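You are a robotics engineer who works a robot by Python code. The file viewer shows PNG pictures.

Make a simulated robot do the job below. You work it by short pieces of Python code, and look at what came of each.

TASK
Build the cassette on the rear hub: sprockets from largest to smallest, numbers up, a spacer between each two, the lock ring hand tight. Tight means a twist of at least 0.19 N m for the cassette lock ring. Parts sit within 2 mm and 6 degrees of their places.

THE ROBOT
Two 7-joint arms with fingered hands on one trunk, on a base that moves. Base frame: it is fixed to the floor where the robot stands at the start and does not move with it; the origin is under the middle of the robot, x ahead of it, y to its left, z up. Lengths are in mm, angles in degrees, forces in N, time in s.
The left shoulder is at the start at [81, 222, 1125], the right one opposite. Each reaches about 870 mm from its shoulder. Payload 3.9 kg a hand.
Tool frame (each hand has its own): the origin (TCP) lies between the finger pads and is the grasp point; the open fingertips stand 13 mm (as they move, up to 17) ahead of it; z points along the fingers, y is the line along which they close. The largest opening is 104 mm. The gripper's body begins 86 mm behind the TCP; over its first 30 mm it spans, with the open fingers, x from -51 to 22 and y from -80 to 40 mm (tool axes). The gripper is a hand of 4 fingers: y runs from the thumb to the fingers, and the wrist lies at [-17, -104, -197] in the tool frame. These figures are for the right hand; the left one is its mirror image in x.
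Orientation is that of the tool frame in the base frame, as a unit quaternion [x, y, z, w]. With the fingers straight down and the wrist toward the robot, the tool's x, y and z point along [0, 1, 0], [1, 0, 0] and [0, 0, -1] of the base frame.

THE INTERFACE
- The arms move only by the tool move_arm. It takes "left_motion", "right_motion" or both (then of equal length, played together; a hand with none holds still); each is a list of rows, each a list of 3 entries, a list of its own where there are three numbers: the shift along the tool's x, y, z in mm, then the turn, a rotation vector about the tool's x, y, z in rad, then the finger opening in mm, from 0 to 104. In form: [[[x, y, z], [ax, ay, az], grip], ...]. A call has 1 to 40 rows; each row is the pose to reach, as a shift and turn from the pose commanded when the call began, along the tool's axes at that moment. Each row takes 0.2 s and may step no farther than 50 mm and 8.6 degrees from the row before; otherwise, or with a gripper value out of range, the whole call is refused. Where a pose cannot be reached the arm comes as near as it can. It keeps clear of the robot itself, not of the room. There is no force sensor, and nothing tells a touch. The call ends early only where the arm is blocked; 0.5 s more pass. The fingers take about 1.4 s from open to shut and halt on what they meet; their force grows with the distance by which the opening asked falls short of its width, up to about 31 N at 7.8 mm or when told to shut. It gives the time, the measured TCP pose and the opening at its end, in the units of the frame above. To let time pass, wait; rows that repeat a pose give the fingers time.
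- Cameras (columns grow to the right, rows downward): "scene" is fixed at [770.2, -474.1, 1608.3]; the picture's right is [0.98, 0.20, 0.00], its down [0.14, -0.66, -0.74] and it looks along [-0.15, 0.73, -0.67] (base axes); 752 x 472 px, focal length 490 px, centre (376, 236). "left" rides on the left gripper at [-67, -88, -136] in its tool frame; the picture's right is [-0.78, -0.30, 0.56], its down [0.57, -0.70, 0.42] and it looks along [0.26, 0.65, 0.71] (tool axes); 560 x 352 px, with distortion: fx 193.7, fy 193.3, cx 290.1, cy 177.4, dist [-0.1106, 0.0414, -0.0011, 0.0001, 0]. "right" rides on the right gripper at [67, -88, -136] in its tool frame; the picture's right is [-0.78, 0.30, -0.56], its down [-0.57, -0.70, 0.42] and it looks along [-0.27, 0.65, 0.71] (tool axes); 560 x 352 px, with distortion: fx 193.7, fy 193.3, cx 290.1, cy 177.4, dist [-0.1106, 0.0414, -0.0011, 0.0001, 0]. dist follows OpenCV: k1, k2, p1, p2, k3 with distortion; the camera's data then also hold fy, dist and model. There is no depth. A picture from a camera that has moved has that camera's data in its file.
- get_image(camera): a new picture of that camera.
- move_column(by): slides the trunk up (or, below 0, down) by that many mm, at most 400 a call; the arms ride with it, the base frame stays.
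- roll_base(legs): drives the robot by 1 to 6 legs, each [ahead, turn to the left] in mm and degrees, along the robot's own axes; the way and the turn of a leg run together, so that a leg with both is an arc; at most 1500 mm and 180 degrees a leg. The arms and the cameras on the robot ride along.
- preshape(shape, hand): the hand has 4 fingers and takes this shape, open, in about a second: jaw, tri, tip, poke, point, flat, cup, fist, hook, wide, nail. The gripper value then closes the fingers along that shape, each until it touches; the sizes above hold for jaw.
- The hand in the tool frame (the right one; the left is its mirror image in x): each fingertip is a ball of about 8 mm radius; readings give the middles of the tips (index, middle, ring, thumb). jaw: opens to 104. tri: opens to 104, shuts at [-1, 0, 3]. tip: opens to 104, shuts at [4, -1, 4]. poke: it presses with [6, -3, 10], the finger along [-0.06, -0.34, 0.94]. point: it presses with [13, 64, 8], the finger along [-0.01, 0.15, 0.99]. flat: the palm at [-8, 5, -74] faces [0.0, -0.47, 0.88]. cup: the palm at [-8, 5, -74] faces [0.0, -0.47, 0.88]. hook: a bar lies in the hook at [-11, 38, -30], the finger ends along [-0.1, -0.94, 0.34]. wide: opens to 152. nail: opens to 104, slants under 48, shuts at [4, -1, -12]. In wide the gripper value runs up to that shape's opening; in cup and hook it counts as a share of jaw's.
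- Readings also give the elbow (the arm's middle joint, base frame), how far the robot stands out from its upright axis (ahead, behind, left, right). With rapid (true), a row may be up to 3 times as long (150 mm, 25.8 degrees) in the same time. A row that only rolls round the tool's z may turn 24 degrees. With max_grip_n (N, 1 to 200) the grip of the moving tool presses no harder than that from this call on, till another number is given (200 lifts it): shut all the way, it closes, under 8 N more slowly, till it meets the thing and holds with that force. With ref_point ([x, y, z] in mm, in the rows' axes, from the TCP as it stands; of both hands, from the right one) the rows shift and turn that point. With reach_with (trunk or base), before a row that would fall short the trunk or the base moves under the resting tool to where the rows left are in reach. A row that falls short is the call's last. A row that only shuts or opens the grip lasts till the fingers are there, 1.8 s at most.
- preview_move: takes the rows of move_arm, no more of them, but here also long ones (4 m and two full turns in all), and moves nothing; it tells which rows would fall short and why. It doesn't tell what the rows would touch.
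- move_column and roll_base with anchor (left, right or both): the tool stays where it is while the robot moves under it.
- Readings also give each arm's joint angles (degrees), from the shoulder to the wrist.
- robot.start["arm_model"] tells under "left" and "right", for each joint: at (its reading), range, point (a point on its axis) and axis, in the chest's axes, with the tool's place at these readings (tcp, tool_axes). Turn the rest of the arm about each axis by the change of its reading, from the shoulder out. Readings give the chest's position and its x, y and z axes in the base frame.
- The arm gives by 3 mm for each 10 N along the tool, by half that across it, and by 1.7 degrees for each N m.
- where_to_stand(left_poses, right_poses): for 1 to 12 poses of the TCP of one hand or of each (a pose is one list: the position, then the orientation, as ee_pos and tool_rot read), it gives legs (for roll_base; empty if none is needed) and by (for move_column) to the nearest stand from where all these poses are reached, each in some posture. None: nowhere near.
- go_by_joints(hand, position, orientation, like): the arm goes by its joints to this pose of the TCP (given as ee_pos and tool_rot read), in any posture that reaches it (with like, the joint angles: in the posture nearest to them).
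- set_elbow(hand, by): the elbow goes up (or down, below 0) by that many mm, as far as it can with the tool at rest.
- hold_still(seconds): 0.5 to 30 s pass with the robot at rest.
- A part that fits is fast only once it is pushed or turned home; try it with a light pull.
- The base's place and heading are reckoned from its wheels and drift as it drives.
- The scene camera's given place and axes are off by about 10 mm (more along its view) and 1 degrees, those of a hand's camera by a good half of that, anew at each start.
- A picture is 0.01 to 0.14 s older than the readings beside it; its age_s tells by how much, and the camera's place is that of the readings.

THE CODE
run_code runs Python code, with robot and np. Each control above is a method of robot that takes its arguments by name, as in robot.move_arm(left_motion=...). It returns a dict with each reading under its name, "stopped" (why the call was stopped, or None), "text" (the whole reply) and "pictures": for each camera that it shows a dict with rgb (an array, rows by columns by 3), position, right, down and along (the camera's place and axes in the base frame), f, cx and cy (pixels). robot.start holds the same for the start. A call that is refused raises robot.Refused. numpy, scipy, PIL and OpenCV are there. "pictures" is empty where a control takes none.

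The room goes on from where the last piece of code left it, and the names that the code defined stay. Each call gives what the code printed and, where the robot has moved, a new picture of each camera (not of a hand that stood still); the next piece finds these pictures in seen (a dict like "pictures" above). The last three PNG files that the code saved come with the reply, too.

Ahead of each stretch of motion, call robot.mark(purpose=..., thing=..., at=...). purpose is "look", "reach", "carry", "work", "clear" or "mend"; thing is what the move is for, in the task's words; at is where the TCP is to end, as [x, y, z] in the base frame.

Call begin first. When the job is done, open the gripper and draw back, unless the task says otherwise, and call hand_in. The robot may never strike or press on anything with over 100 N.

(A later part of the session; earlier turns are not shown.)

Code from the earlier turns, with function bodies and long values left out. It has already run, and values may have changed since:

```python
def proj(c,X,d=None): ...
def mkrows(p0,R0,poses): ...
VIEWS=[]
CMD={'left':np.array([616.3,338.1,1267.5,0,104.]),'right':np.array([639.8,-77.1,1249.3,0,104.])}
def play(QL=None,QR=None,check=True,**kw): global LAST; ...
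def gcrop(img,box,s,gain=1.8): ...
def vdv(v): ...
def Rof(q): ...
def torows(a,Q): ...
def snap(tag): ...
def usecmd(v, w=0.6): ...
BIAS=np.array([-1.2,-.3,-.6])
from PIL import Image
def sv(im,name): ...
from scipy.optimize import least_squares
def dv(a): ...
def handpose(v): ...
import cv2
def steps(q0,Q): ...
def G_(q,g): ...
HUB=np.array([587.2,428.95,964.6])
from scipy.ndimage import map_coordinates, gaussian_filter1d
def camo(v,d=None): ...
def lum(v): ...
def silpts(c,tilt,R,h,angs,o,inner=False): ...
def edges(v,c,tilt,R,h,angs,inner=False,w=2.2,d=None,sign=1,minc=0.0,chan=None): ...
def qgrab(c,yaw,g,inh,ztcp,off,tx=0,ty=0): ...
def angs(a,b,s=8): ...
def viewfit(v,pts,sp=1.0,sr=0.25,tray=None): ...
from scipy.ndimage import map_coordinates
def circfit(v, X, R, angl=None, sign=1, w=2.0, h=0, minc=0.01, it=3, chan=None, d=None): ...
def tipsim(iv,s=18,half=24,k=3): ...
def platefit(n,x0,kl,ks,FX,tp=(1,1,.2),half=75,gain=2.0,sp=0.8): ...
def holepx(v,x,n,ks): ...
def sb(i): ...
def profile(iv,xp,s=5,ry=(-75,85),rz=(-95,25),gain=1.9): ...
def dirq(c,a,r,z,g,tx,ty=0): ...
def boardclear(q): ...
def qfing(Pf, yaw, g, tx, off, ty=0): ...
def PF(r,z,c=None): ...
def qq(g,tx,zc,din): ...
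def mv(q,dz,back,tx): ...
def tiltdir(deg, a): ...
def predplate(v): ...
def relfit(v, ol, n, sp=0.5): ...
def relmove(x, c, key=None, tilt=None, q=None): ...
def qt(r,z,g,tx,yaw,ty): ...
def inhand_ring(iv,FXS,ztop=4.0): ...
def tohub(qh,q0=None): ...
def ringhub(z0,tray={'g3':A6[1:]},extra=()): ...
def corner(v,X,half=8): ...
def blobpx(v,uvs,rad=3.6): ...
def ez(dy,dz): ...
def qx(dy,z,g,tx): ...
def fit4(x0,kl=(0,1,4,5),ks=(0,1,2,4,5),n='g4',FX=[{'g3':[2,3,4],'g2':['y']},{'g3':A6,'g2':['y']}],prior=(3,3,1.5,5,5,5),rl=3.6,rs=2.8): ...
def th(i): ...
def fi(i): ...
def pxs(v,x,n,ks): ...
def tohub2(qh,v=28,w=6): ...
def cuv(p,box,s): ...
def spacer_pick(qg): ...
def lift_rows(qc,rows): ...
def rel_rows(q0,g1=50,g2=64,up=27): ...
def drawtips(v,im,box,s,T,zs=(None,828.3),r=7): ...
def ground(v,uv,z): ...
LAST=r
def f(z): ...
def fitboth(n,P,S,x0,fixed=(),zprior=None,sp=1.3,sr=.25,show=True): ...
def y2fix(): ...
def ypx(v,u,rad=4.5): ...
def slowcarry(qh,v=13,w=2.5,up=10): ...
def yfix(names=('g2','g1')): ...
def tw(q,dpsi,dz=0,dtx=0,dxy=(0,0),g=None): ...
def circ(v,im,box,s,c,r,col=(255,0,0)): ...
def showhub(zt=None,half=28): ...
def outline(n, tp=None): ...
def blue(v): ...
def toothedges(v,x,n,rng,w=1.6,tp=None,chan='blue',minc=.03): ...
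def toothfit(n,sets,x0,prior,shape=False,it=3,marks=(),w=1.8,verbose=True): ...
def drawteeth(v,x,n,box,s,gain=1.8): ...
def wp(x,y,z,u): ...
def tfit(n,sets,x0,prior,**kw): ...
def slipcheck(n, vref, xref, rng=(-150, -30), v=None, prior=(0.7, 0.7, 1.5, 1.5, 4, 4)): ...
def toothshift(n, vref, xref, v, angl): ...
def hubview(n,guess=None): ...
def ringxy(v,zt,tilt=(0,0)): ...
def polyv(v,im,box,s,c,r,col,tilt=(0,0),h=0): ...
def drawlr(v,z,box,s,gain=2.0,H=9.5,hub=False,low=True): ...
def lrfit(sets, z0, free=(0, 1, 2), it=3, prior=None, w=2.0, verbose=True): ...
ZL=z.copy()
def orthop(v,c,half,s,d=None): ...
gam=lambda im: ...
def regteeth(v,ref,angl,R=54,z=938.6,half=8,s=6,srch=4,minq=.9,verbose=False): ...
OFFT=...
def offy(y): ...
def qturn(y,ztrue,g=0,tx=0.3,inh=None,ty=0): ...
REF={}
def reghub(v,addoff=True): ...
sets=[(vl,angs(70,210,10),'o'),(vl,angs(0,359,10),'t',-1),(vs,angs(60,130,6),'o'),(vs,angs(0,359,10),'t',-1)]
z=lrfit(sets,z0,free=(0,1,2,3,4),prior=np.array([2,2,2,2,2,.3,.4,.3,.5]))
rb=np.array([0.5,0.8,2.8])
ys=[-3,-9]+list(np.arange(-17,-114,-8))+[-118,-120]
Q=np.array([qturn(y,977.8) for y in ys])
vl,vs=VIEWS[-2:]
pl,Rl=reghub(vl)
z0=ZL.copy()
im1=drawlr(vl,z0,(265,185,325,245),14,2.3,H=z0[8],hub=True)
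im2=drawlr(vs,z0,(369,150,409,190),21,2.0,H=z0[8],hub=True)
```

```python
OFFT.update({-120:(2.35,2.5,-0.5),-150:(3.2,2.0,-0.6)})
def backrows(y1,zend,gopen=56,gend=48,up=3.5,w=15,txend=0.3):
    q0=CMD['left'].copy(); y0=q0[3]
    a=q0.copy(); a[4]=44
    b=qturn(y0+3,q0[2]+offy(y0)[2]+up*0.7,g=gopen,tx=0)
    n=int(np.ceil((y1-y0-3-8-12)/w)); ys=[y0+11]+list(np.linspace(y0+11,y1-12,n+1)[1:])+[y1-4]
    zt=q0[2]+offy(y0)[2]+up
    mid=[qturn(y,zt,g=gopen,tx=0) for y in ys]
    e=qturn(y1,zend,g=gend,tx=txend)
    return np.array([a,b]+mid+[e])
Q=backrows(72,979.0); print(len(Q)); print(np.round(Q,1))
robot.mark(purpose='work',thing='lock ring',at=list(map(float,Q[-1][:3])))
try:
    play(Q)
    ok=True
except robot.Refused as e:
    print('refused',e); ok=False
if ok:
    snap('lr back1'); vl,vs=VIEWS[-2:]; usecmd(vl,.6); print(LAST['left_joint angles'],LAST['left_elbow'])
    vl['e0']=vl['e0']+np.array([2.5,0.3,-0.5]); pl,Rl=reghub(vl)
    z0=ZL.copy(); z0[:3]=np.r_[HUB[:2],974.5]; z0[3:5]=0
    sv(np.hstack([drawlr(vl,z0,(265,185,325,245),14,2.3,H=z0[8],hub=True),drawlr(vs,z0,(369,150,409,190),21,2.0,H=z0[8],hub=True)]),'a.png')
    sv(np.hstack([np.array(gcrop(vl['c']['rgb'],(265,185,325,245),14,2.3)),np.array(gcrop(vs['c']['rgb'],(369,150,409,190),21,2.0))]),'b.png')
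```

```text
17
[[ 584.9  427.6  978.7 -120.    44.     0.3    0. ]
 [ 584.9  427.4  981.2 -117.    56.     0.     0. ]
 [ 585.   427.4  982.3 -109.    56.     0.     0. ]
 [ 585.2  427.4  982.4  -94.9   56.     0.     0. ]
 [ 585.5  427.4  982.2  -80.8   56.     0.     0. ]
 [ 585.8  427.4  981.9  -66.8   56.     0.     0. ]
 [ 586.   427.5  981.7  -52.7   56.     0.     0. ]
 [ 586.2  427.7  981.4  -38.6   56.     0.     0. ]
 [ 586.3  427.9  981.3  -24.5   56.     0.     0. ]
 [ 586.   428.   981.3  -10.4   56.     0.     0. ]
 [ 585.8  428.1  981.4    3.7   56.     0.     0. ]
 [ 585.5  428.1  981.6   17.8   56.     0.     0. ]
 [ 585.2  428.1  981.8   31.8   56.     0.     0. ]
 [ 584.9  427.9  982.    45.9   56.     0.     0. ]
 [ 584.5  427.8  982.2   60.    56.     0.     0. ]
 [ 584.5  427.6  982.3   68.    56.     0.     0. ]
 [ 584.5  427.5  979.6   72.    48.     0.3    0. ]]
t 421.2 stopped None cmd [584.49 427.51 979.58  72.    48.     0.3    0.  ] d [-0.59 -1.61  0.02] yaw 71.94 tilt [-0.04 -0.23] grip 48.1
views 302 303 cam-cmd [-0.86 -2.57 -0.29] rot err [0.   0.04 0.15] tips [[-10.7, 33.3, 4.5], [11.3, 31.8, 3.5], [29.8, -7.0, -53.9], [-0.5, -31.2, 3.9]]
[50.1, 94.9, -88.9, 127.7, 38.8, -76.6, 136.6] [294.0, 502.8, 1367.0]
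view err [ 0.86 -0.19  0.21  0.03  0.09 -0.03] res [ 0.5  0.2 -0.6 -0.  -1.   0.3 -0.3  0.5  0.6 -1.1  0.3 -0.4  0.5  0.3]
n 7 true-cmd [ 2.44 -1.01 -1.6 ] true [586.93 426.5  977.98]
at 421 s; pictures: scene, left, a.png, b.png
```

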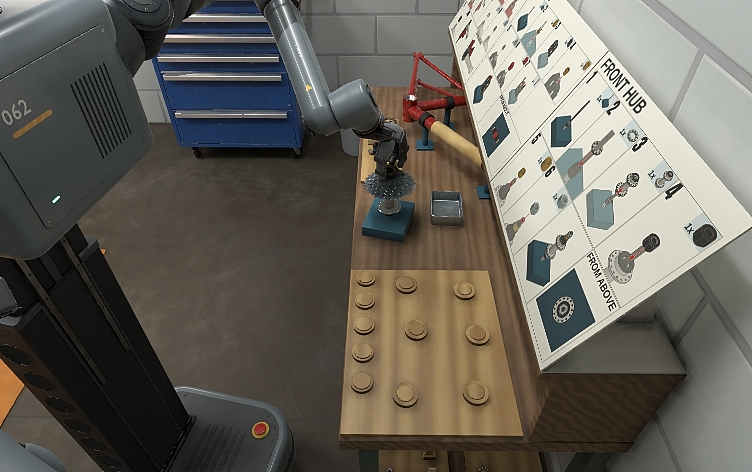

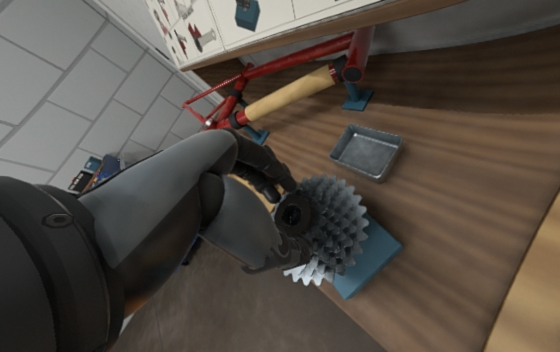

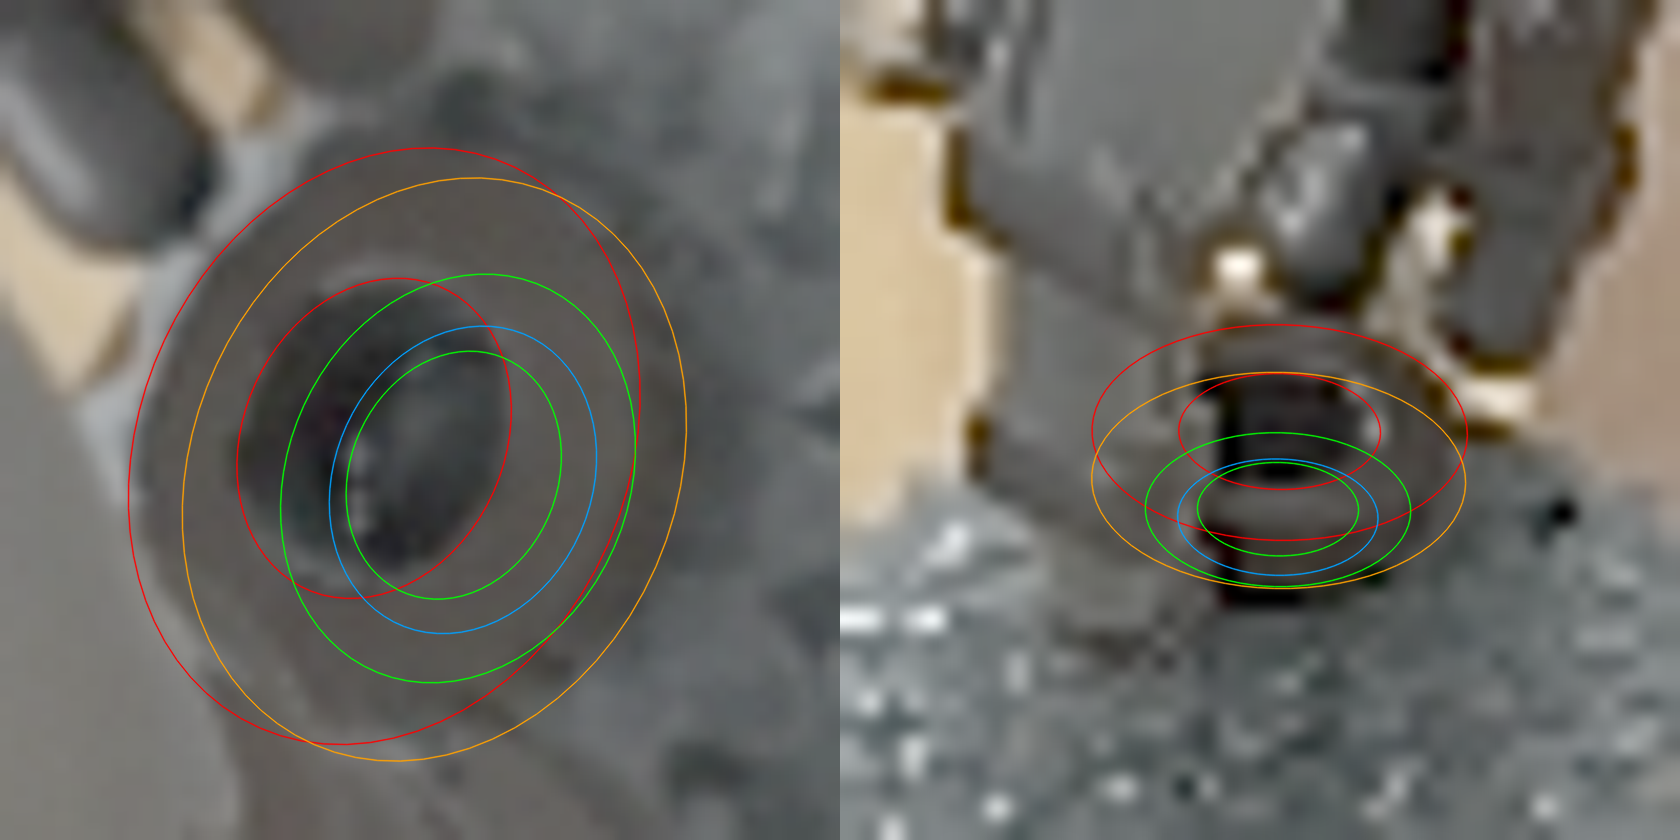

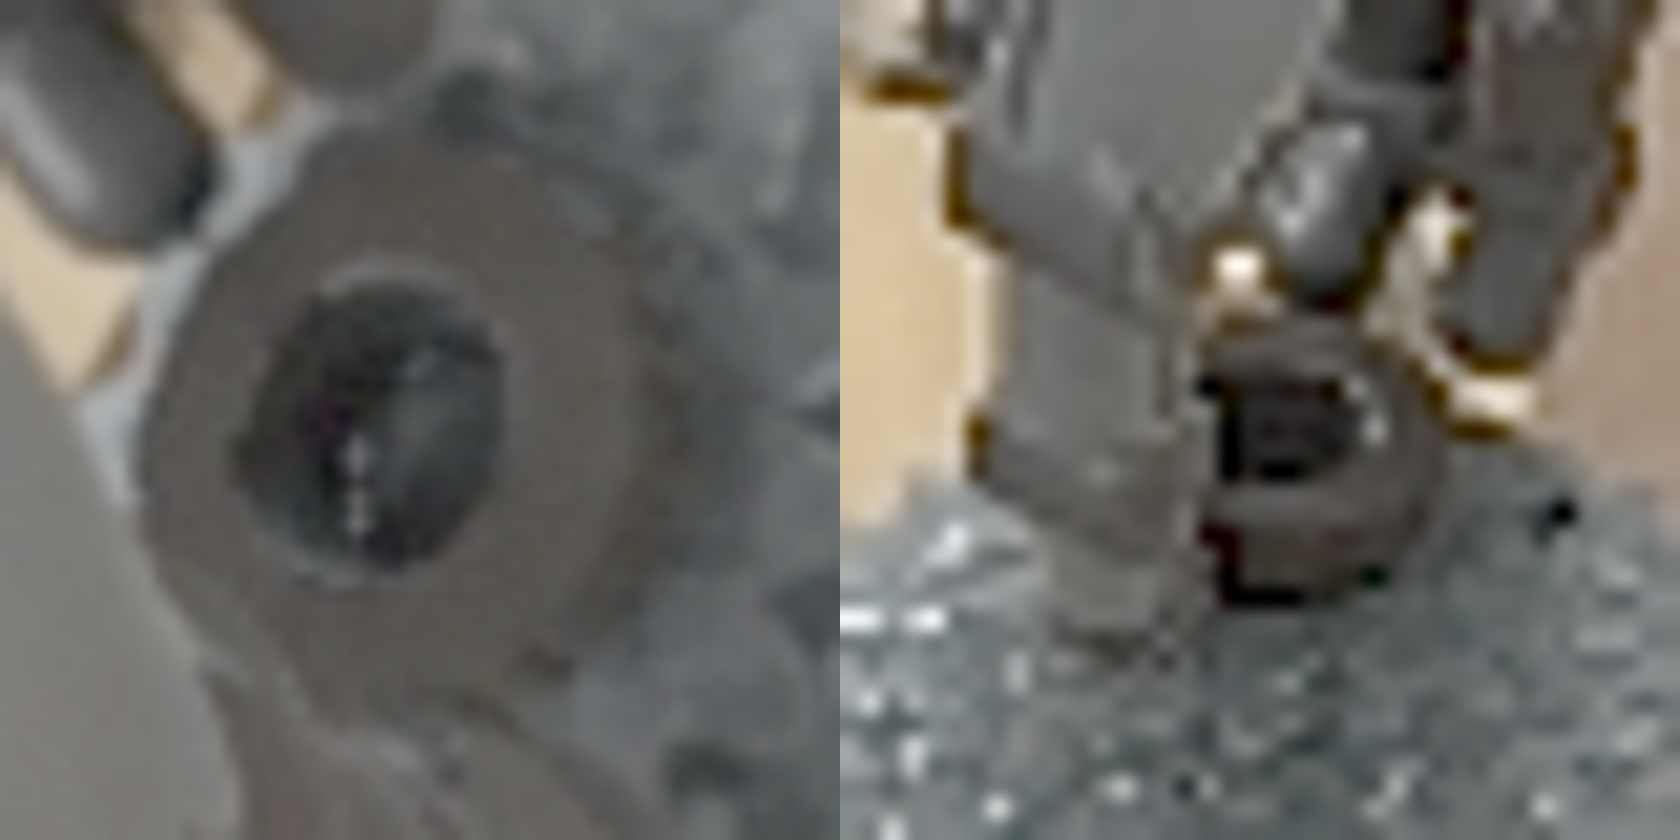

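```python
def stroke(y1,ztrue=978.2,N=7,w=10,dxy=(0.3,0.9),tx=0.0,dz=0.0):
    q0=CMD['left'].copy(); y0=q0[3]
    a=qturn(y0,ztrue,g=42,tx=tx); a[:2]+=dxy; b=a.copy(); b[4]=0
    n=int(np.ceil((y0-y1-3-7-7-3)/w)); ys=[y0-3]+list(np.linspace(y0-10,y1+10,n+1))+[y1+3,y1]
    T=[]
    for y in ys:
        q=qturn(y,ztrue+dz*(y0-y)/(y0-y1),tx=tx); q[:2]+=np.array(dxy)*max(0,1-(y0-y)/40); T.append(q)
    Q=np.array([a,b]+T)
    robot.mark(purpose='work',thing='lock ring',at=list(map(float,Q[-1][:3])))
    play(Q,max_grip_n=N); print(LAST['left_joint angles'],LAST['left_elbow'])
def look(tag,zt,e=None):
    global vl,vs,pl,Rl
    snap(tag); vl,vs=VIEWS[-2:]; usecmd(vl,.6)
    vl['e0']=vl['e0']+offy(CMD['left'][3])-BIAS*.6
    pl,Rl=reghub(vl)
    z0=ZL.copy(); z0[:3]=np.r_[HUB[:2],zt]; z0[3:5]=0
    return np.vstack([np.hstack([drawlr(vl,z0,(268,185,328,245),10,2.3,H=z0[8],hub=True,low=False),drawlr(vs,z0,(369,150,409,190),15,2.0,H=z0[8],hub=True,low=False)]),
      np.hstack([np.array(gcrop(vl['c']['rgb'],(268,185,328,245),10,2.3)),np.array(gcrop(vs['c']['rgb'],(369,150,409,190),15,2.0))])])
stroke(-132)
sv(look('s2 end',974.0),'a.png')
```

```text
Traceback (most recent call last):
  File "code320", line 19, in <module>
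    stroke(-132)
    ~~~~~~^^^^^^
  File "code320", line 10, in stroke
    play(Q,max_grip_n=N); print(LAST['left_joint angles'],LAST['left_elbow'])
    ~~~~^^^^^^^^^^^^^^^^
  File "code12", line 29, in play
    if 'fall short' in t: raise RuntimeError(t)
                          ^^^^^^^^^^^^^^^^^^^^^
RuntimeError: left hand would fall short: row 22, 23 (row 22: joint 7 at its end (1 is at the shoulder); short by 1.0 mm and 20.0 degrees; another posture of the arm reaches the last pose; with reach_with the robot looks for a place from which the rows are in reach)
left fingertips at the last pose, as now bent (base frame): [[556.0, 410.0, 975.0], [571.0, 396.0, 975.0], [612.0, 413.0, 1033.0], [605.0, 451.0, 976.0]]
at 421 s; pictures: scene
```

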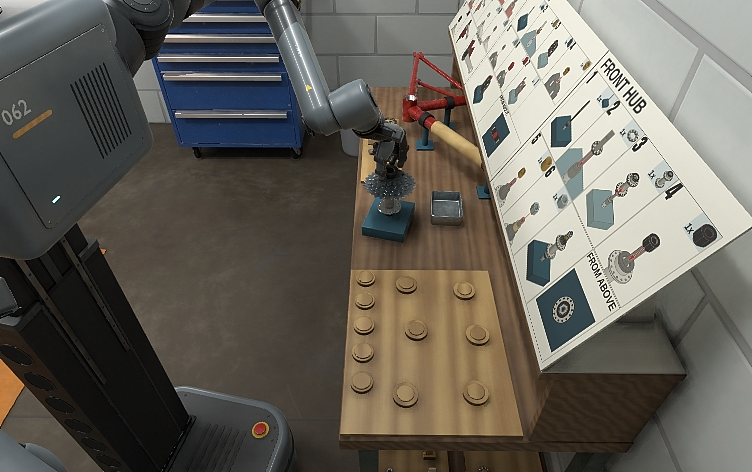

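```python
def strokerows(y1,ztrue=978.2,w=10,dxy=(0.3,0.9),tx=0.0,dz=0.0,close=True):
    q0=CMD['left'].copy(); y0=q0[3]
    a=qturn(y0,ztrue,g=42,tx=tx); a[:2]+=dxy; b=a.copy(); b[4]=0
    n=int(np.ceil((y0-y1-3-7-7-3)/w)); ys=[y0-3]+list(np.linspace(y0-10,y1+10,n+1))+[y1+3,y1]
    T=[]
    for y in ys:
        q=qturn(y,ztrue+dz*(y0-y)/(y0-y1),tx=tx); q[:2]+=np.array(dxy)*max(0,1-(y0-y)/40); T.append(q)
    return np.array(([a,b] if close else [])+T)
for w,tx,y1 in ((8,0.3,-132),(8,0,-132),(6,0.3,-132),(10,0,-110),(12,0,-132),(8,0.3,-160),(8,0.3,-200)):
    Q=strokerows(y1,w=w,tx=tx)
    if len(Q)>40: Q=Q[-40:]
    r=robot.preview_move(left_motion=torows(CMD['left'],Q)); print(w,tx,y1,len(Q),r['text'].split('\n')[0][:260])
print(r.keys())
```

```text
8 0.3 -132 29 left hand would fall short: row 26, 27, 28 (row 26: joint 7 at its end (1 is at the shoulder); short by 2.0 mm and 18.0 degrees; another posture of the arm reaches the last pose; with reach_with the robot looks for a place from which the rows are in reach)
8 0 -132 29 left hand would fall short: row 26, 27 (row 26: joint 7 at its end (1 is at the shoulder); short by 1.0 mm and 18.0 degrees; another posture of the arm reaches the last pose; with reach_with the robot looks for a place from which the rows are in reach)
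6 0.3 -132 37 left hand would fall short: row 33, 34, 35 (row 33: joint 7 at its end (1 is at the shoulder); short by 0.0 mm and 22.0 degrees; another posture of the arm reaches the last pose; with reach_with the robot looks for a place from which the rows are in reach)
10 0 -110 23 left hand would fall short: row 23 (row 23: joint 7 at its end (1 is at the shoulder); short by 0.0 mm and 22.0 degrees; another posture of the arm reaches the last pose; with reach_with the robot looks for a place from which the rows are in reach)
12 0 -132 22 left hand would fall short: row 19, 20 (row 19: joint 7 at its end (1 is at the shoulder); short by 0.0 mm and 21.0 degrees; another posture of the arm reaches the last pose; with reach_with the robot looks for a place from which the rows are in reach)
8 0.3 -160 33 left hand would fall short: row 26, 27, 28 (row 26: joint 7 at its end (1 is at the shoulder); short by 0.0 mm and 21.0 degrees; another posture of the arm reaches the last pose; with reach_with the robot looks for a place from which the rows are in reach)
8 0.3 -200 38 left hand would fall short: row 26, 27, 28 (row 26: joint 7 at its end (1 is at the shoulder); short by 2.0 mm and 20.0 degrees; another posture of the arm reaches the last pose; with reach_with the robot looks for a place from which the rows are in reach)
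dict_keys(['stopped', 'text', 'left hand would fall short', 'left fingertips at the last pose, as now bent (base frame)', 'pictures'])
at 421 s; pictures: scene
```

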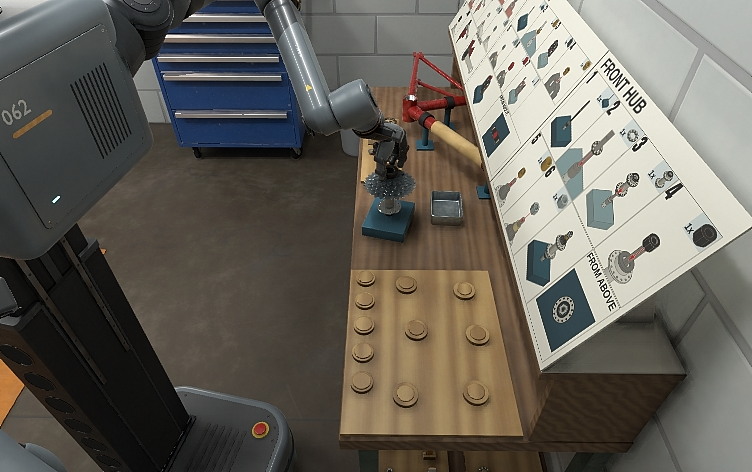

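```python
def torows(a,Q):
    rows=mkrows(a[:3],Rof(a),[(q[:3],Rof(q),q[4]) for q in Q]); prev=np.zeros(3); out=[]
    for r in rows:
        rv=np.array(r[1],float); n=np.linalg.norm(rv)
        if n>1.0:
            alt=rv*(1-2*np.pi/n)
            if np.linalg.norm(alt-prev)<np.linalg.norm(rv-prev): rv=alt
        prev=rv; out.append([r[0],[float(x) for x in rv],r[2]])
    return out
for w,tx,y1 in ((10,0,-132),(8,0.3,-160)):
    Q=strokerows(y1,w=w,tx=tx); rows=torows(CMD['left'],Q)
    r=robot.preview_move(left_motion=rows); print(w,tx,y1,len(Q),r['text'].split('\n')[0][:260])
print(np.round([r[1] for r in rows[-10:]],3))
```

```text
10 0 -132 25 every row is in reach
8 0.3 -160 33 every row is in reach
[[-0.    0.01  2.92]
 [ 0.    0.02  3.05]
 [-0.    0.02  3.19]
 [-0.    0.02  3.33]
 [-0.    0.02  3.46]
 [ 0.    0.02  3.6 ]
 [-0.    0.02  3.74]
 [-0.    0.02  3.88]
 [ 0.    0.02  4.  ]
 [ 0.    0.02  4.05]]
at 421 s; pictures: scene
```

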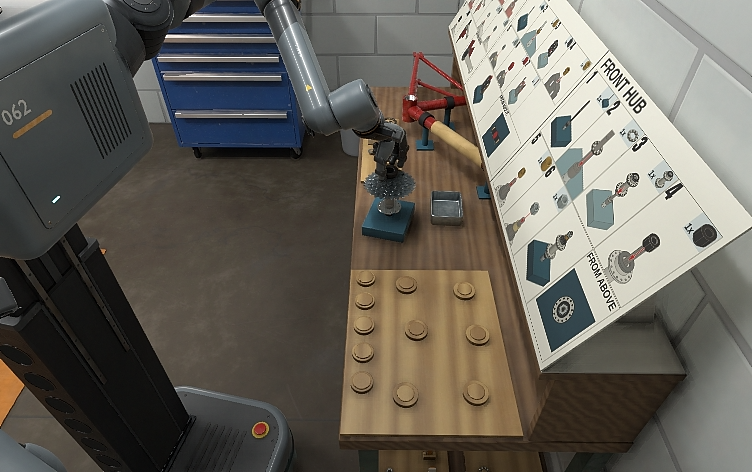

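```python
stroke(-132)
sv(look('s2 end',974.0),'a.png')
```

```text
t 426.9 stopped None cmd [ 584.67  427.58  978.74 -132.      0.      0.      0.  ] d [-0.07 -0.68 -0.24] yaw -131.73 tilt [ 0.17 -0.19] grip 32.0
[51.8, 78.9, -82.3, 63.9, -51.7, 89.4, 33.6] [356.5, 478.6, 1322.6]
views 304 305 cam-cmd [0.74 0.23 0.05] rot err [-0.02  0.31 -0.26] tips [[-9.2, 24.1, 3.9], [11.0, 23.0, 4.3], [29.9, -3.7, -63.2], [-0.1, -25.9, 3.4]]
view err [ 0.5   0.63 -0.31 -0.13 -0.   -0.08] res [ 0.1  0.1 -0.3 -0.5  0.   0.5  0.2 -0.2  0.5 -0.3  0.6 -0.5 -0.3  0.2 -0.  -0.1 -0.2  0.3 -0.4  0.6 -0.2  0.2]
n 11 true-cmd [ 3.62  3.   -1.03] true [588.29 430.58 977.71]
at 427 s; pictures: scene, left, a.png
```

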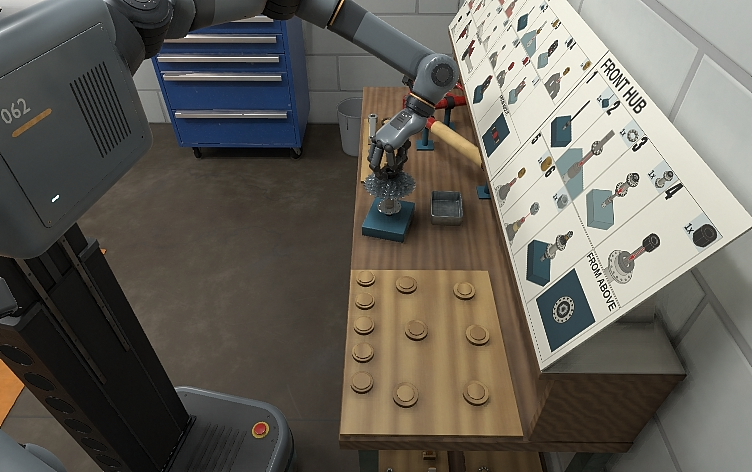

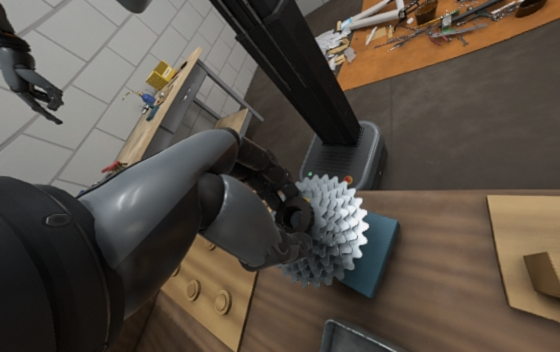

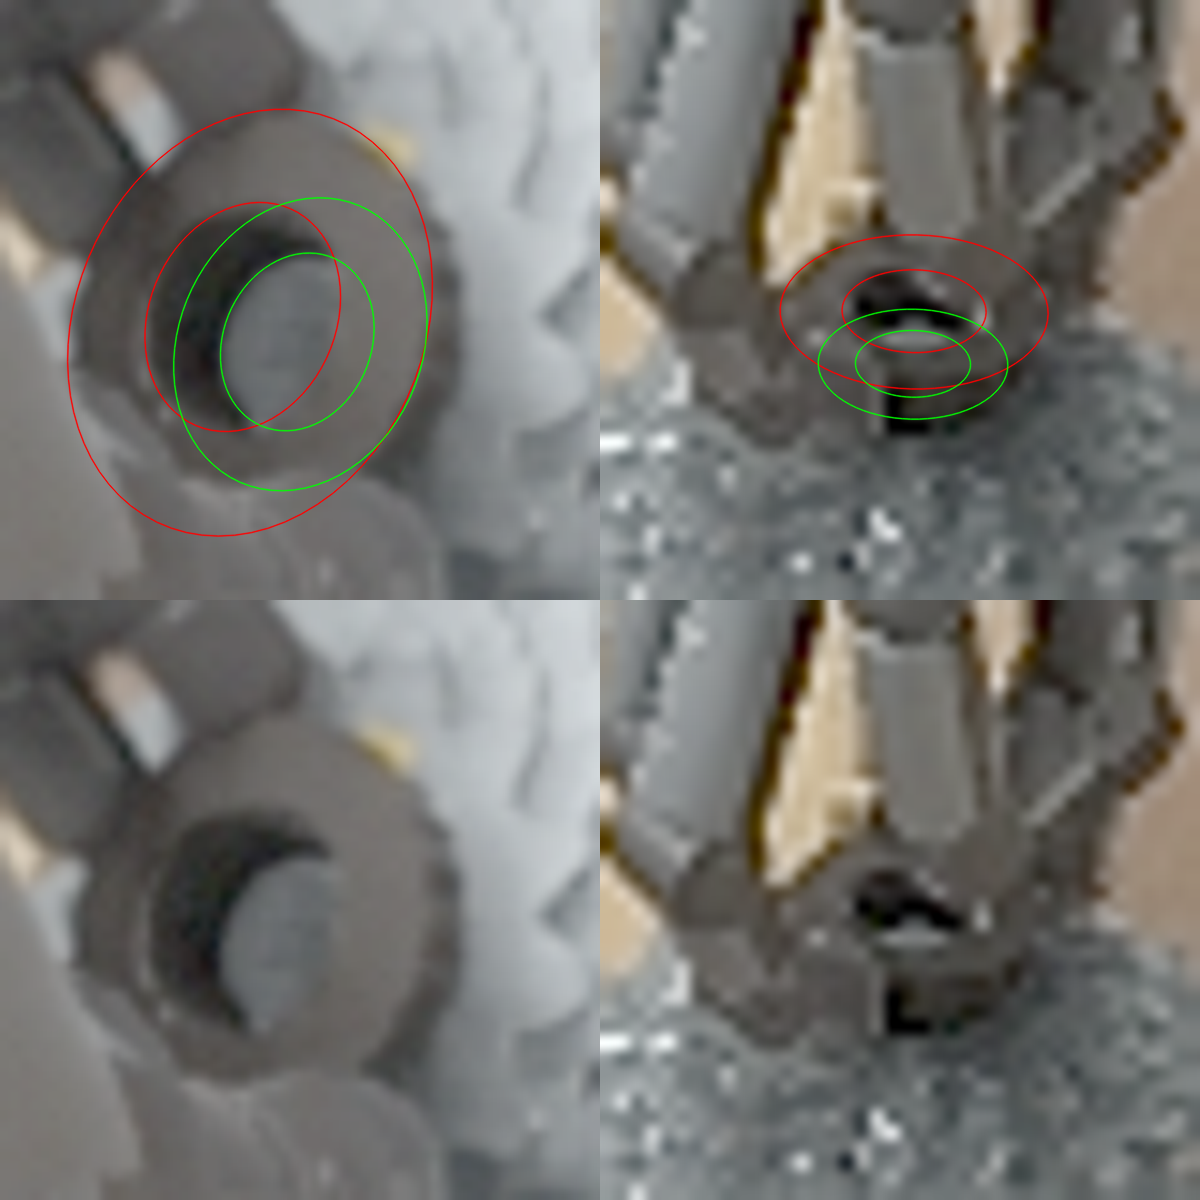

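```python
def ringz(v,z0=974,show=False):
    y=v['cmd'][3]; cam=np.array(v['c']['position']); az=np.degrees(np.arctan2(*(cam[:2]-HUB[:2])[::-1]))
    d0=v['d'].copy()
    # the stud's far edge fixes the view, the bore's and the flange's edges then give the height
    E=edges(v,HUB,(0,0),8.5,0,angs(az+110,az+250,8),False,w=1.5,sign=-1,minc=.02)
    def f(p):
        P,_=silpts(HUB+np.r_[p,0],(0,0),8.5,0,[e[0] for e in E],camo(v))
        return np.r_[np.einsum('ij,ij->i',proj(v['c'],P,d0)-np.array([e[1] for e in E]),np.array([e[2] for e in E]))/0.2,p/0.7]
    o=least_squares(f,np.zeros(2),loss='soft_l1').x if len(E)>4 else np.zeros(2)
    out=[]
    for sets in ([(v,angs(az+110,az+250,8),'t',-1)],[(v,angs(az-50,az+50,8),'t',1,.004)],[(v,angs(az-70,az+30,6),'o',1)]):
        zz=ZL.copy(); zz[:3]=np.r_[HUB[:2]+o,z0]; zz[3:5]=0
        try: out.append(round(lrfit(sets,zz,free=(2,),prior=np.array([1,1,3,1,1,1,1,1,1]),verbose=False)[2],2))
        except Exception as e: out.append(None)
    print(v['tag'],'yaw',round(y),'stud off',o,len(E),'z far/near/outer',out)
for i in (296,298,300,302,304): ringz(VIEWS[i])
ims=[]
for i in (298,300,304):
    v=VIEWS[i]; cam=np.array(v['c']['position']); az=np.degrees(np.arctan2(*(cam[:2]-HUB[:2])[::-1]))
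    im=orthop(v,HUB,30,10); im=(255*(im/255.)**(1/2.2)).astype('u1')
    im=np.array(Image.fromarray(im).rotate(-90-az,Image.BICUBIC)).copy()
    for k in range(0,600,50): cv2.line(im,(290,k),(310,k),(255,0,0),1)
    ims.append(im)
sv(np.hstack(ims),'a.png')
```

```text
lr low yaw 60 stud off [0. 0.] 4 z far/near/outer [np.float64(974.91), np.float64(972.88), np.float64(975.76)]
lr turn1 yaw 0 stud off [-0.21 -0.22] 18 z far/near/outer [np.float64(975.82), np.float64(975.75), np.float64(974.84)]
lr turn2 yaw -120 stud off [0.2  0.71] 18 z far/near/outer [np.float64(974.56), np.float64(978.53), np.float64(975.26)]
lr back1 yaw 72 stud off [0.13 0.28] 6 z far/near/outer [np.float64(973.9), np.float64(971.06), np.float64(974.54)]
s2 end yaw -132 stud off [0.2  0.77] 18 z far/near/outer [np.float64(974.14), np.float64(973.64), np.float64(973.99)]
at 427 s; pictures: a.png
```

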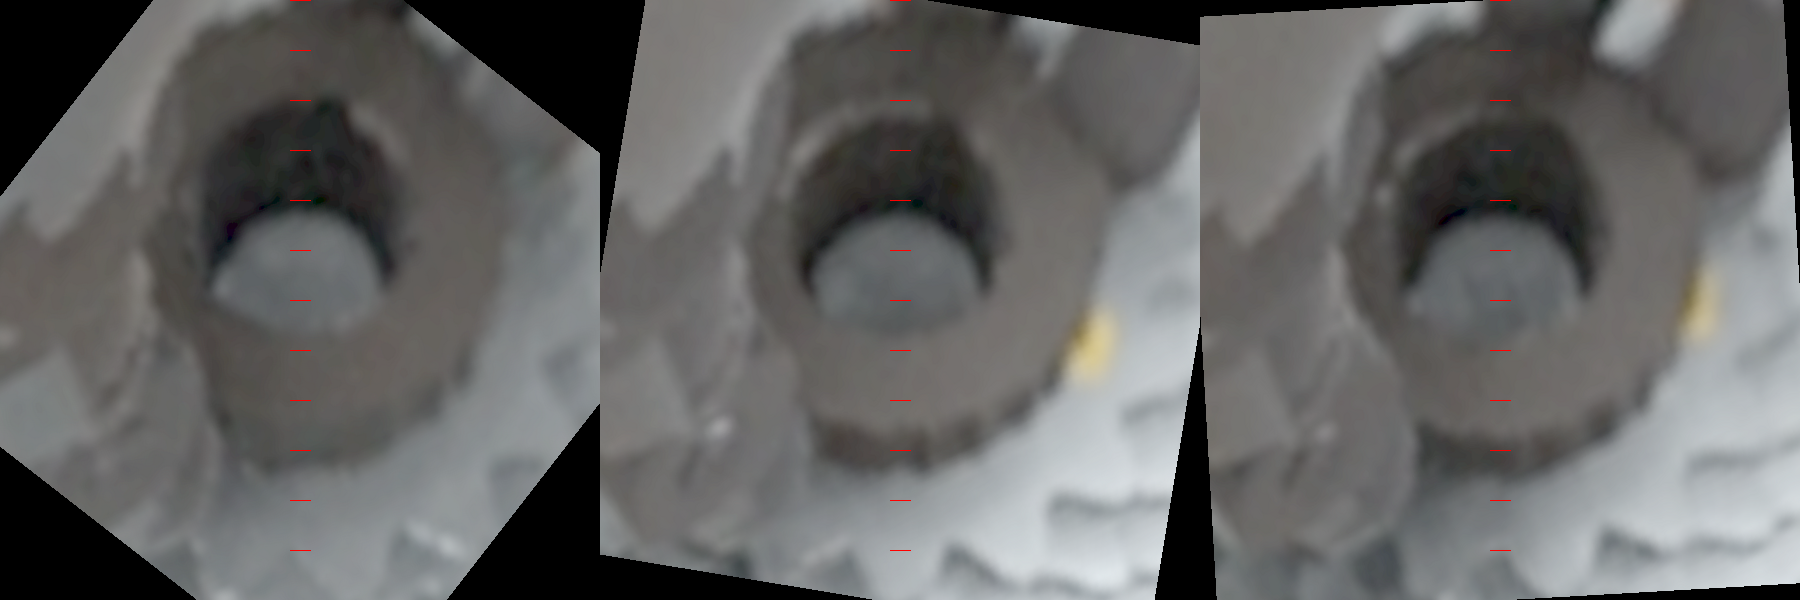

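```python
OFFT.update({-120:(2.7,2.6,-0.7),-150:(3.8,2.5,-0.9),90:(3.3,0.3,-0.9)})
def cyclerows(y1,y2,ztrue=978.2,w=11,wb=16,gopen=56,up=3.0,dxy=(0.4,1.0),dz=0.0,tx=0):
    q0=CMD['left'].copy(); y0=q0[3]; zt=ztrue+up
    a=q0.copy(); a[4]=44
    n=int(np.ceil((y1-y0-3-9-13)/wb)); ys=[y0+12]+list(np.linspace(y0+12,y1-13,n+1)[1:])+[y1-4]
    B=[a,qturn(y0+3,ztrue+up*0.7,g=gopen,tx=0)]+[qturn(y,zt,g=gopen,tx=0) for y in ys]
    for q,u in zip(B[-3:],(0.3,0.6,1)): q[:2]+=np.array(dxy)*u
    B[-1][4]=50; B[-1][2]-=up*0.4
    e=qturn(y1,ztrue,g=44,tx=tx); e[:2]+=dxy; c=e.copy(); c[4]=0
    n=int(np.ceil((y1-y2-20)/w)); T=[]
    for y in [y1-3]+list(np.linspace(y1-10,y2+10,n+1))+[y2+3,y2]:
        q=qturn(y,ztrue+dz*(y1-y)/(y1-y2),tx=tx); q[:2]+=np.array(dxy)*max(0,1-(y1-y)/40); T.append(q)
    return np.array(B+[e,c]),np.array(T)
def cycle(y1,y2,N=7,**kw):
    B,T=cyclerows(y1,y2,**kw); Q=np.vstack([B,T]); print(len(B),len(T))
    robot.mark(purpose='work',thing='lock ring',at=list(map(float,Q[-1][:3])))
    if len(Q)<=40: play(Q,max_grip_n=N)
    else: play(B,max_grip_n=N); play(T,max_grip_n=N)
    print(LAST['left_joint angles'],LAST['left_elbow'])
cycle(76,-136,w=12,wb=17)
sv(look('s3 end',973.1),'a.png'); ringz(vl,973.1)
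```

```text
17 20
t 437.0 stopped None cmd [ 584.14  427.32  979.01 -136.      0.      0.      0.  ] d [ 0.26 -0.22  0.49] yaw -136.05 tilt [-0.11  0.04] grip 33.0
[58.2, 78.6, -91.8, 64.2, -49.7, 88.7, 29.8] [365.5, 474.8, 1332.5]
views 306 307 cam-cmd [0.57 0.21 1.17] rot err [ 0.12 -0.03 -0.01] tips [[-8.8, 22.4, 3.7], [10.8, 23.3, 2.9], [30.1, -4.4, -64.6], [-0.1, -27.2, 3.3]]
view err [ 0.73  0.15 -0.14 -0.11 -0.03 -0.17] res [ 0.6 -0.4 -0.  -0.2  0.1  0.1  0.5 -0.3  0.3  0.  -1.5  0.3 -0.1  0.1 -0.4  0.2 -0.   0.2]
n 9 true-cmd [ 3.71  3.28 -0.94] true [587.85 430.6  978.07]
s3 end yaw -136 stud off [0.68 0.55] 18 z far/near/outer [np.float64(972.98), np.float64(973.82), np.float64(973.88)]
at 437 s; pictures: scene, left, a.png
```

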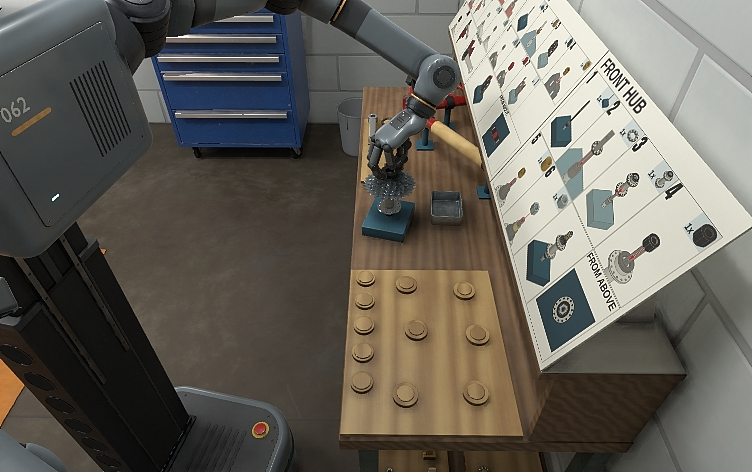

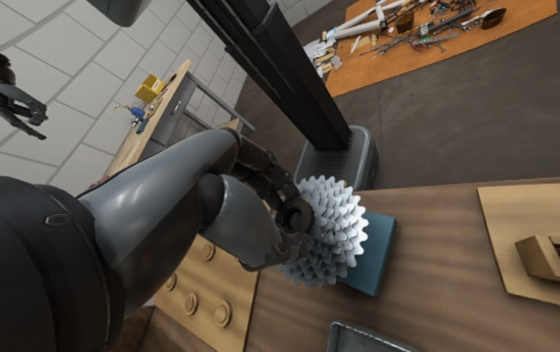

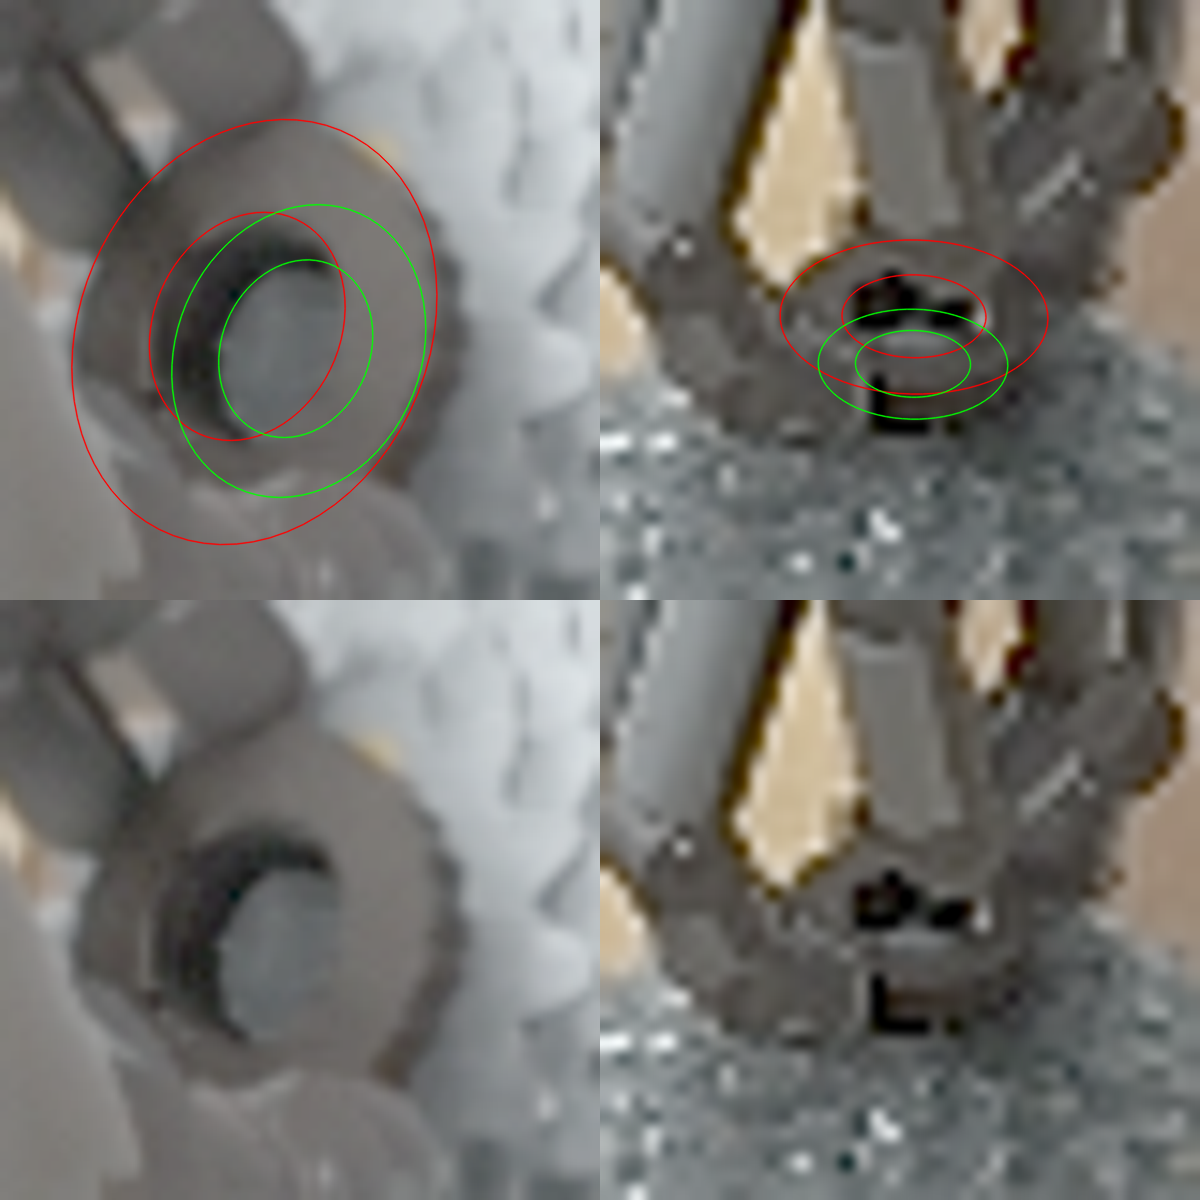

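```python
def band(v):
    cam=np.array(v['c']['position']); az=np.degrees(np.arctan2(*(cam[:2]-HUB[:2])[::-1])); e=-dv(az); t=dv(az+90)
    s=np.arange(-24,26,0.05); L=lum(v); d=v.get('d',vdv(v)); pr=0
    for k in (-2,-1,0,1,2):
        uv=proj(v['c'],HUB+np.outer(s-k*k/20,e)+k*t,d); pr=pr+map_coordinates(L,[uv[:,1],uv[:,0]],order=3)/5
    g=gaussian_filter1d(np.gradient(pr,0.05),8)
    m1=(s>5)&(s<11); a=s[m1][g[m1].argmin()]; m2=(s>a+2.5)&(s<21); b=s[m2][g[m2].argmax()]
    m3=(s>-22)&(s<-13); c=s[m3][g[m3].argmin()]
    o=cam-HUB; Hh=np.hypot(*o[:2]); Ri=10.6
    # far edge of the bore at height h shows at (Ri+Hh)*o_z/(o_z-h)-Hh
    h=o[2]*(1-(Ri+Hh)/(b-(a-8.5)+Hh)); h2=o[2]*(1-(-19.7+Hh)/(c-(a-8.5)+Hh))
    print(v['tag'],'stud %.2f bore %.2f outer %.2f -> top %.2f, flange bottom %.2f'%(a,b,c,HUB[2]+h,HUB[2]+h2)); return s,pr
cycle(76,-136,w=12,wb=17)
sv(look('s4 end',972.3),'a.png'); ringz(vl,972.3)
for i in (298,300,304,306,308): band(VIEWS[i])
```

```text
17 20
t 446.4 stopped None cmd [ 584.14  427.32  979.01 -136.      0.      0.      0.  ] d [0.06 1.38 0.99] yaw -136.01 tilt [-0.19 -0.17] grip 29.3
[52.8, 78.0, -82.6, 63.4, -54.0, 91.3, 31.2] [359.4, 478.0, 1323.5]
views 308 309 cam-cmd [ 0.22 -0.64  1.9 ] rot err [-0.16 -0.03  0.03] tips [[-8.8, 22.8, 4.0], [11.4, 21.2, 4.3], [30.1, -4.4, -64.6], [-0.1, -27.2, 3.3]]
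view err [-0.16 -0.31 -0.07 -0.09 -0.11 -0.18] res [ 0.2 -0.3  0.2 -0.1  0.6 -0.7  0.7 -0.2 -1.9  0.8 -0.   0.1 -0.5  0.2 -0.2  0.3]
n 8 true-cmd [3.47 2.48 0.1 ] true [587.61 429.8  979.11]
s4 end yaw -136 stud off [0.67 0.86] 18 z far/near/outer [np.float64(972.8), np.float64(972.98), np.float64(973.64)]
lr turn1 stud 7.85 bore 20.45 outer -17.35 -> top 976.43, flange bottom 969.32
lr turn2 stud 7.55 bore 18.40 outer -17.80 -> top 975.03, flange bottom 969.35
s2 end stud 7.30 bore 17.95 outer -18.50 -> top 974.53, flange bottom 968.49
s3 end stud 7.55 bore 17.15 outer -18.35 -> top 973.59, flange bottom 968.43
s4 end stud 7.30 bore 16.65 outer -22.00 -> top 973.35, flange bottom 962.69
at 446 s; pictures: scene, left, a.png
```

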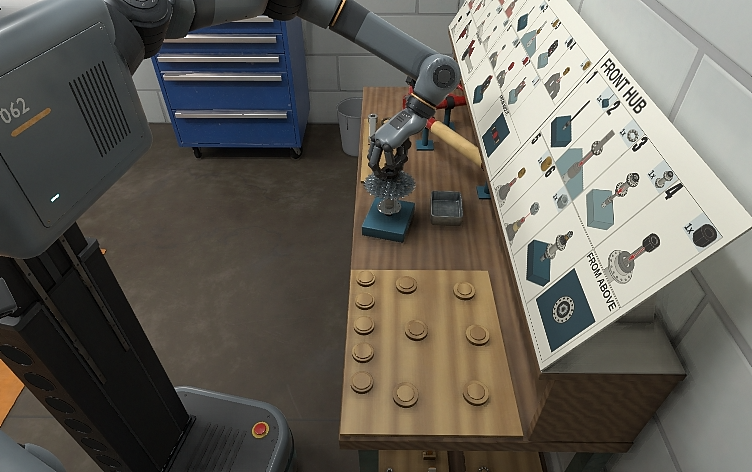

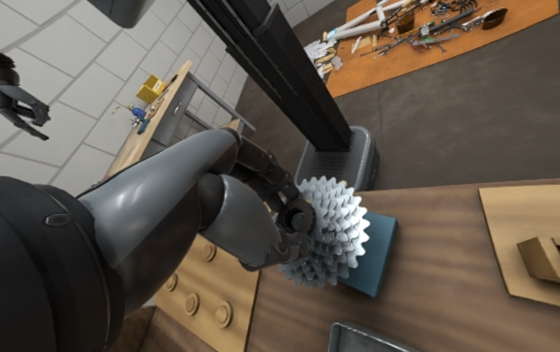

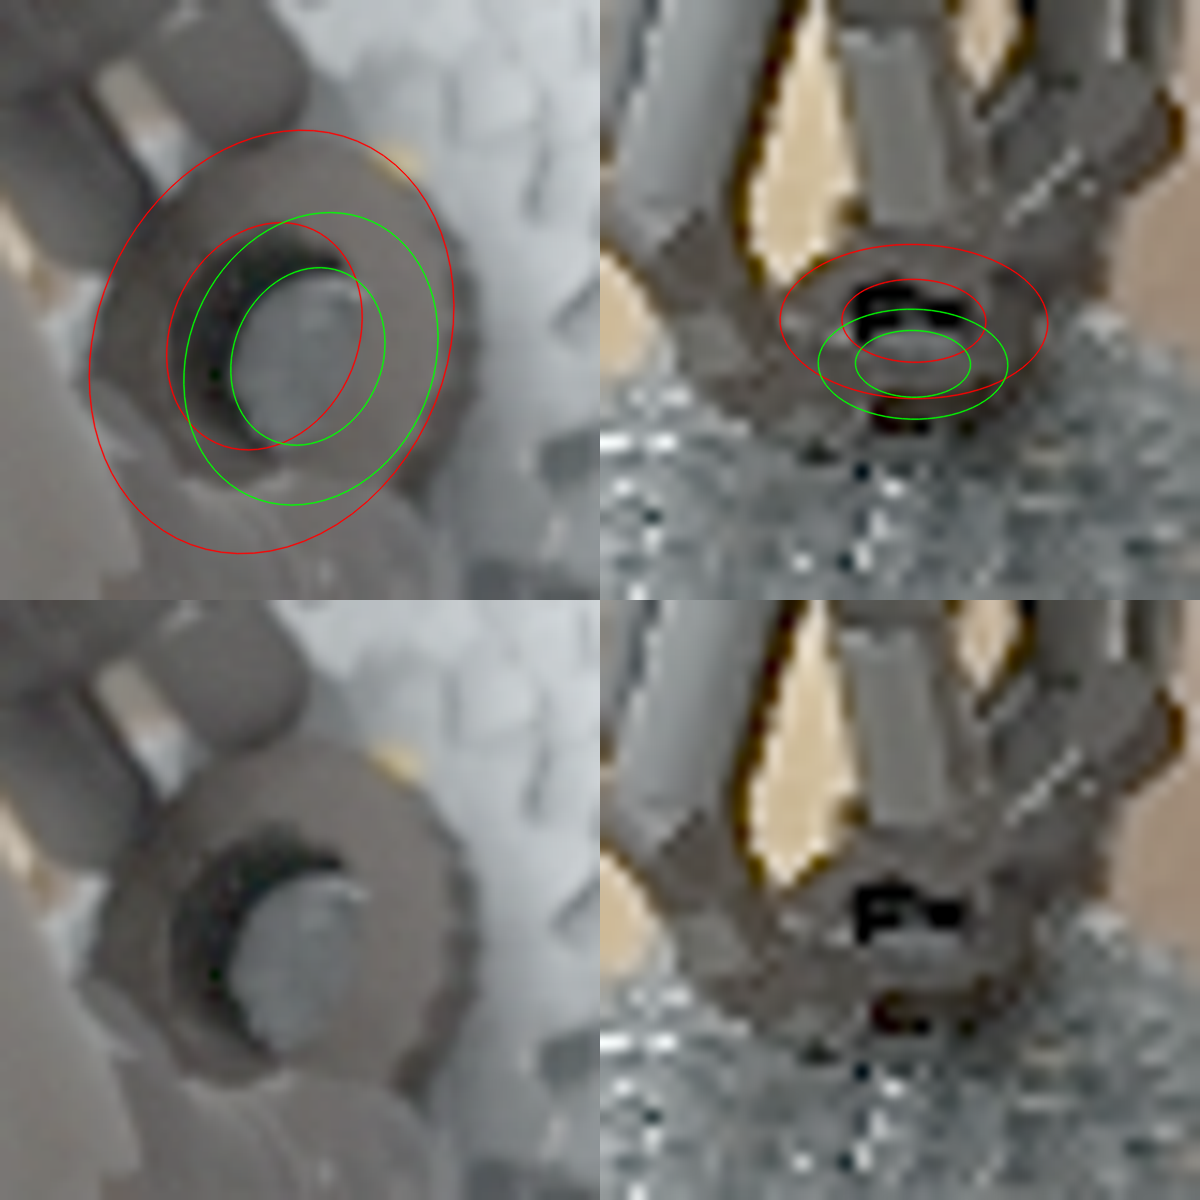

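```python
ims=[np.array(gcrop(VIEWS[i]['c']['rgb'],(355,155,425,250),6,1.6)) for i in (301,305,307,309)]
sv(np.hstack(ims),'a.png')
ims=[]
for i in (304,306,308):
    v=VIEWS[i]; im=orthop(v,np.r_[HUB[:2],950],75,4); im=(255*(im/255.)**(1/1.6)).astype('u1').copy()
    for a in range(0,360,30): cv2.line(im,(300,300),(int(300+290*np.cos(np.radians(a))),int(300-290*np.sin(np.radians(a)))),(255,0,0),1)
    ims.append(im)
sv(np.hstack(ims),'b.png')
def rotteeth(v,ref,R,z,rng,half=5):
    pts=regteeth(v,ref,rng,R=R,z=z,half=half,srch=4,minq=.85); A=[];B=[]
    for c,uv,_ in pts:
        from scipy.optimize import least_squares as ls
        o=ls(lambda p:proj(v['c'],c+np.r_[p,0],v.get('d',vdv(v)))[0]-uv,[0,0]).x; r=c[:2]-HUB[:2]
        A+=[[1,0,-r[1]],[0,1,r[0]]]; B+=list(o)
    if len(pts)<3: return None
    x=np.linalg.lstsq(np.array(A),np.array(B),rcond=None)[0]; return len(pts),np.round(x[:2],2),round(np.degrees(x[2]),2)
for i in (304,306,308):
    print(i,[rotteeth(VIEWS[i],VIEWS[300],R,z,np.arange(20,200,12)) for R,z in ((54,938.6),(42,949),(35,959),(28,964))])
```

```text
304 [(14, array([0.1 , 0.06]), np.float64(0.17)), (13, array([0.2 , 0.05]), np.float64(0.16)), (9, array([0.69, 0.04]), np.float64(0.05)), (8, array([0.46, 0.16]), np.float64(0.15))]
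306 [(15, array([0.1 , 0.04]), np.float64(0.12)), (9, array([0.51, 0.14]), np.float64(0.54)), (6, array([ 0.95, -0.06]), np.float64(0.04)), (7, array([ 0.01, -0.38]), np.float64(-2.25))]
308 [(15, array([0.08, 0.09]), np.float64(0.14)), (10, array([ 0.19, -0.05]), np.float64(-0.11)), (5, array([0.91, 0.03]), np.float64(-0.38)), (8, array([0.36, 0.03]), np.float64(-3.19))]
at 446 s; pictures: a.png, b.png
```

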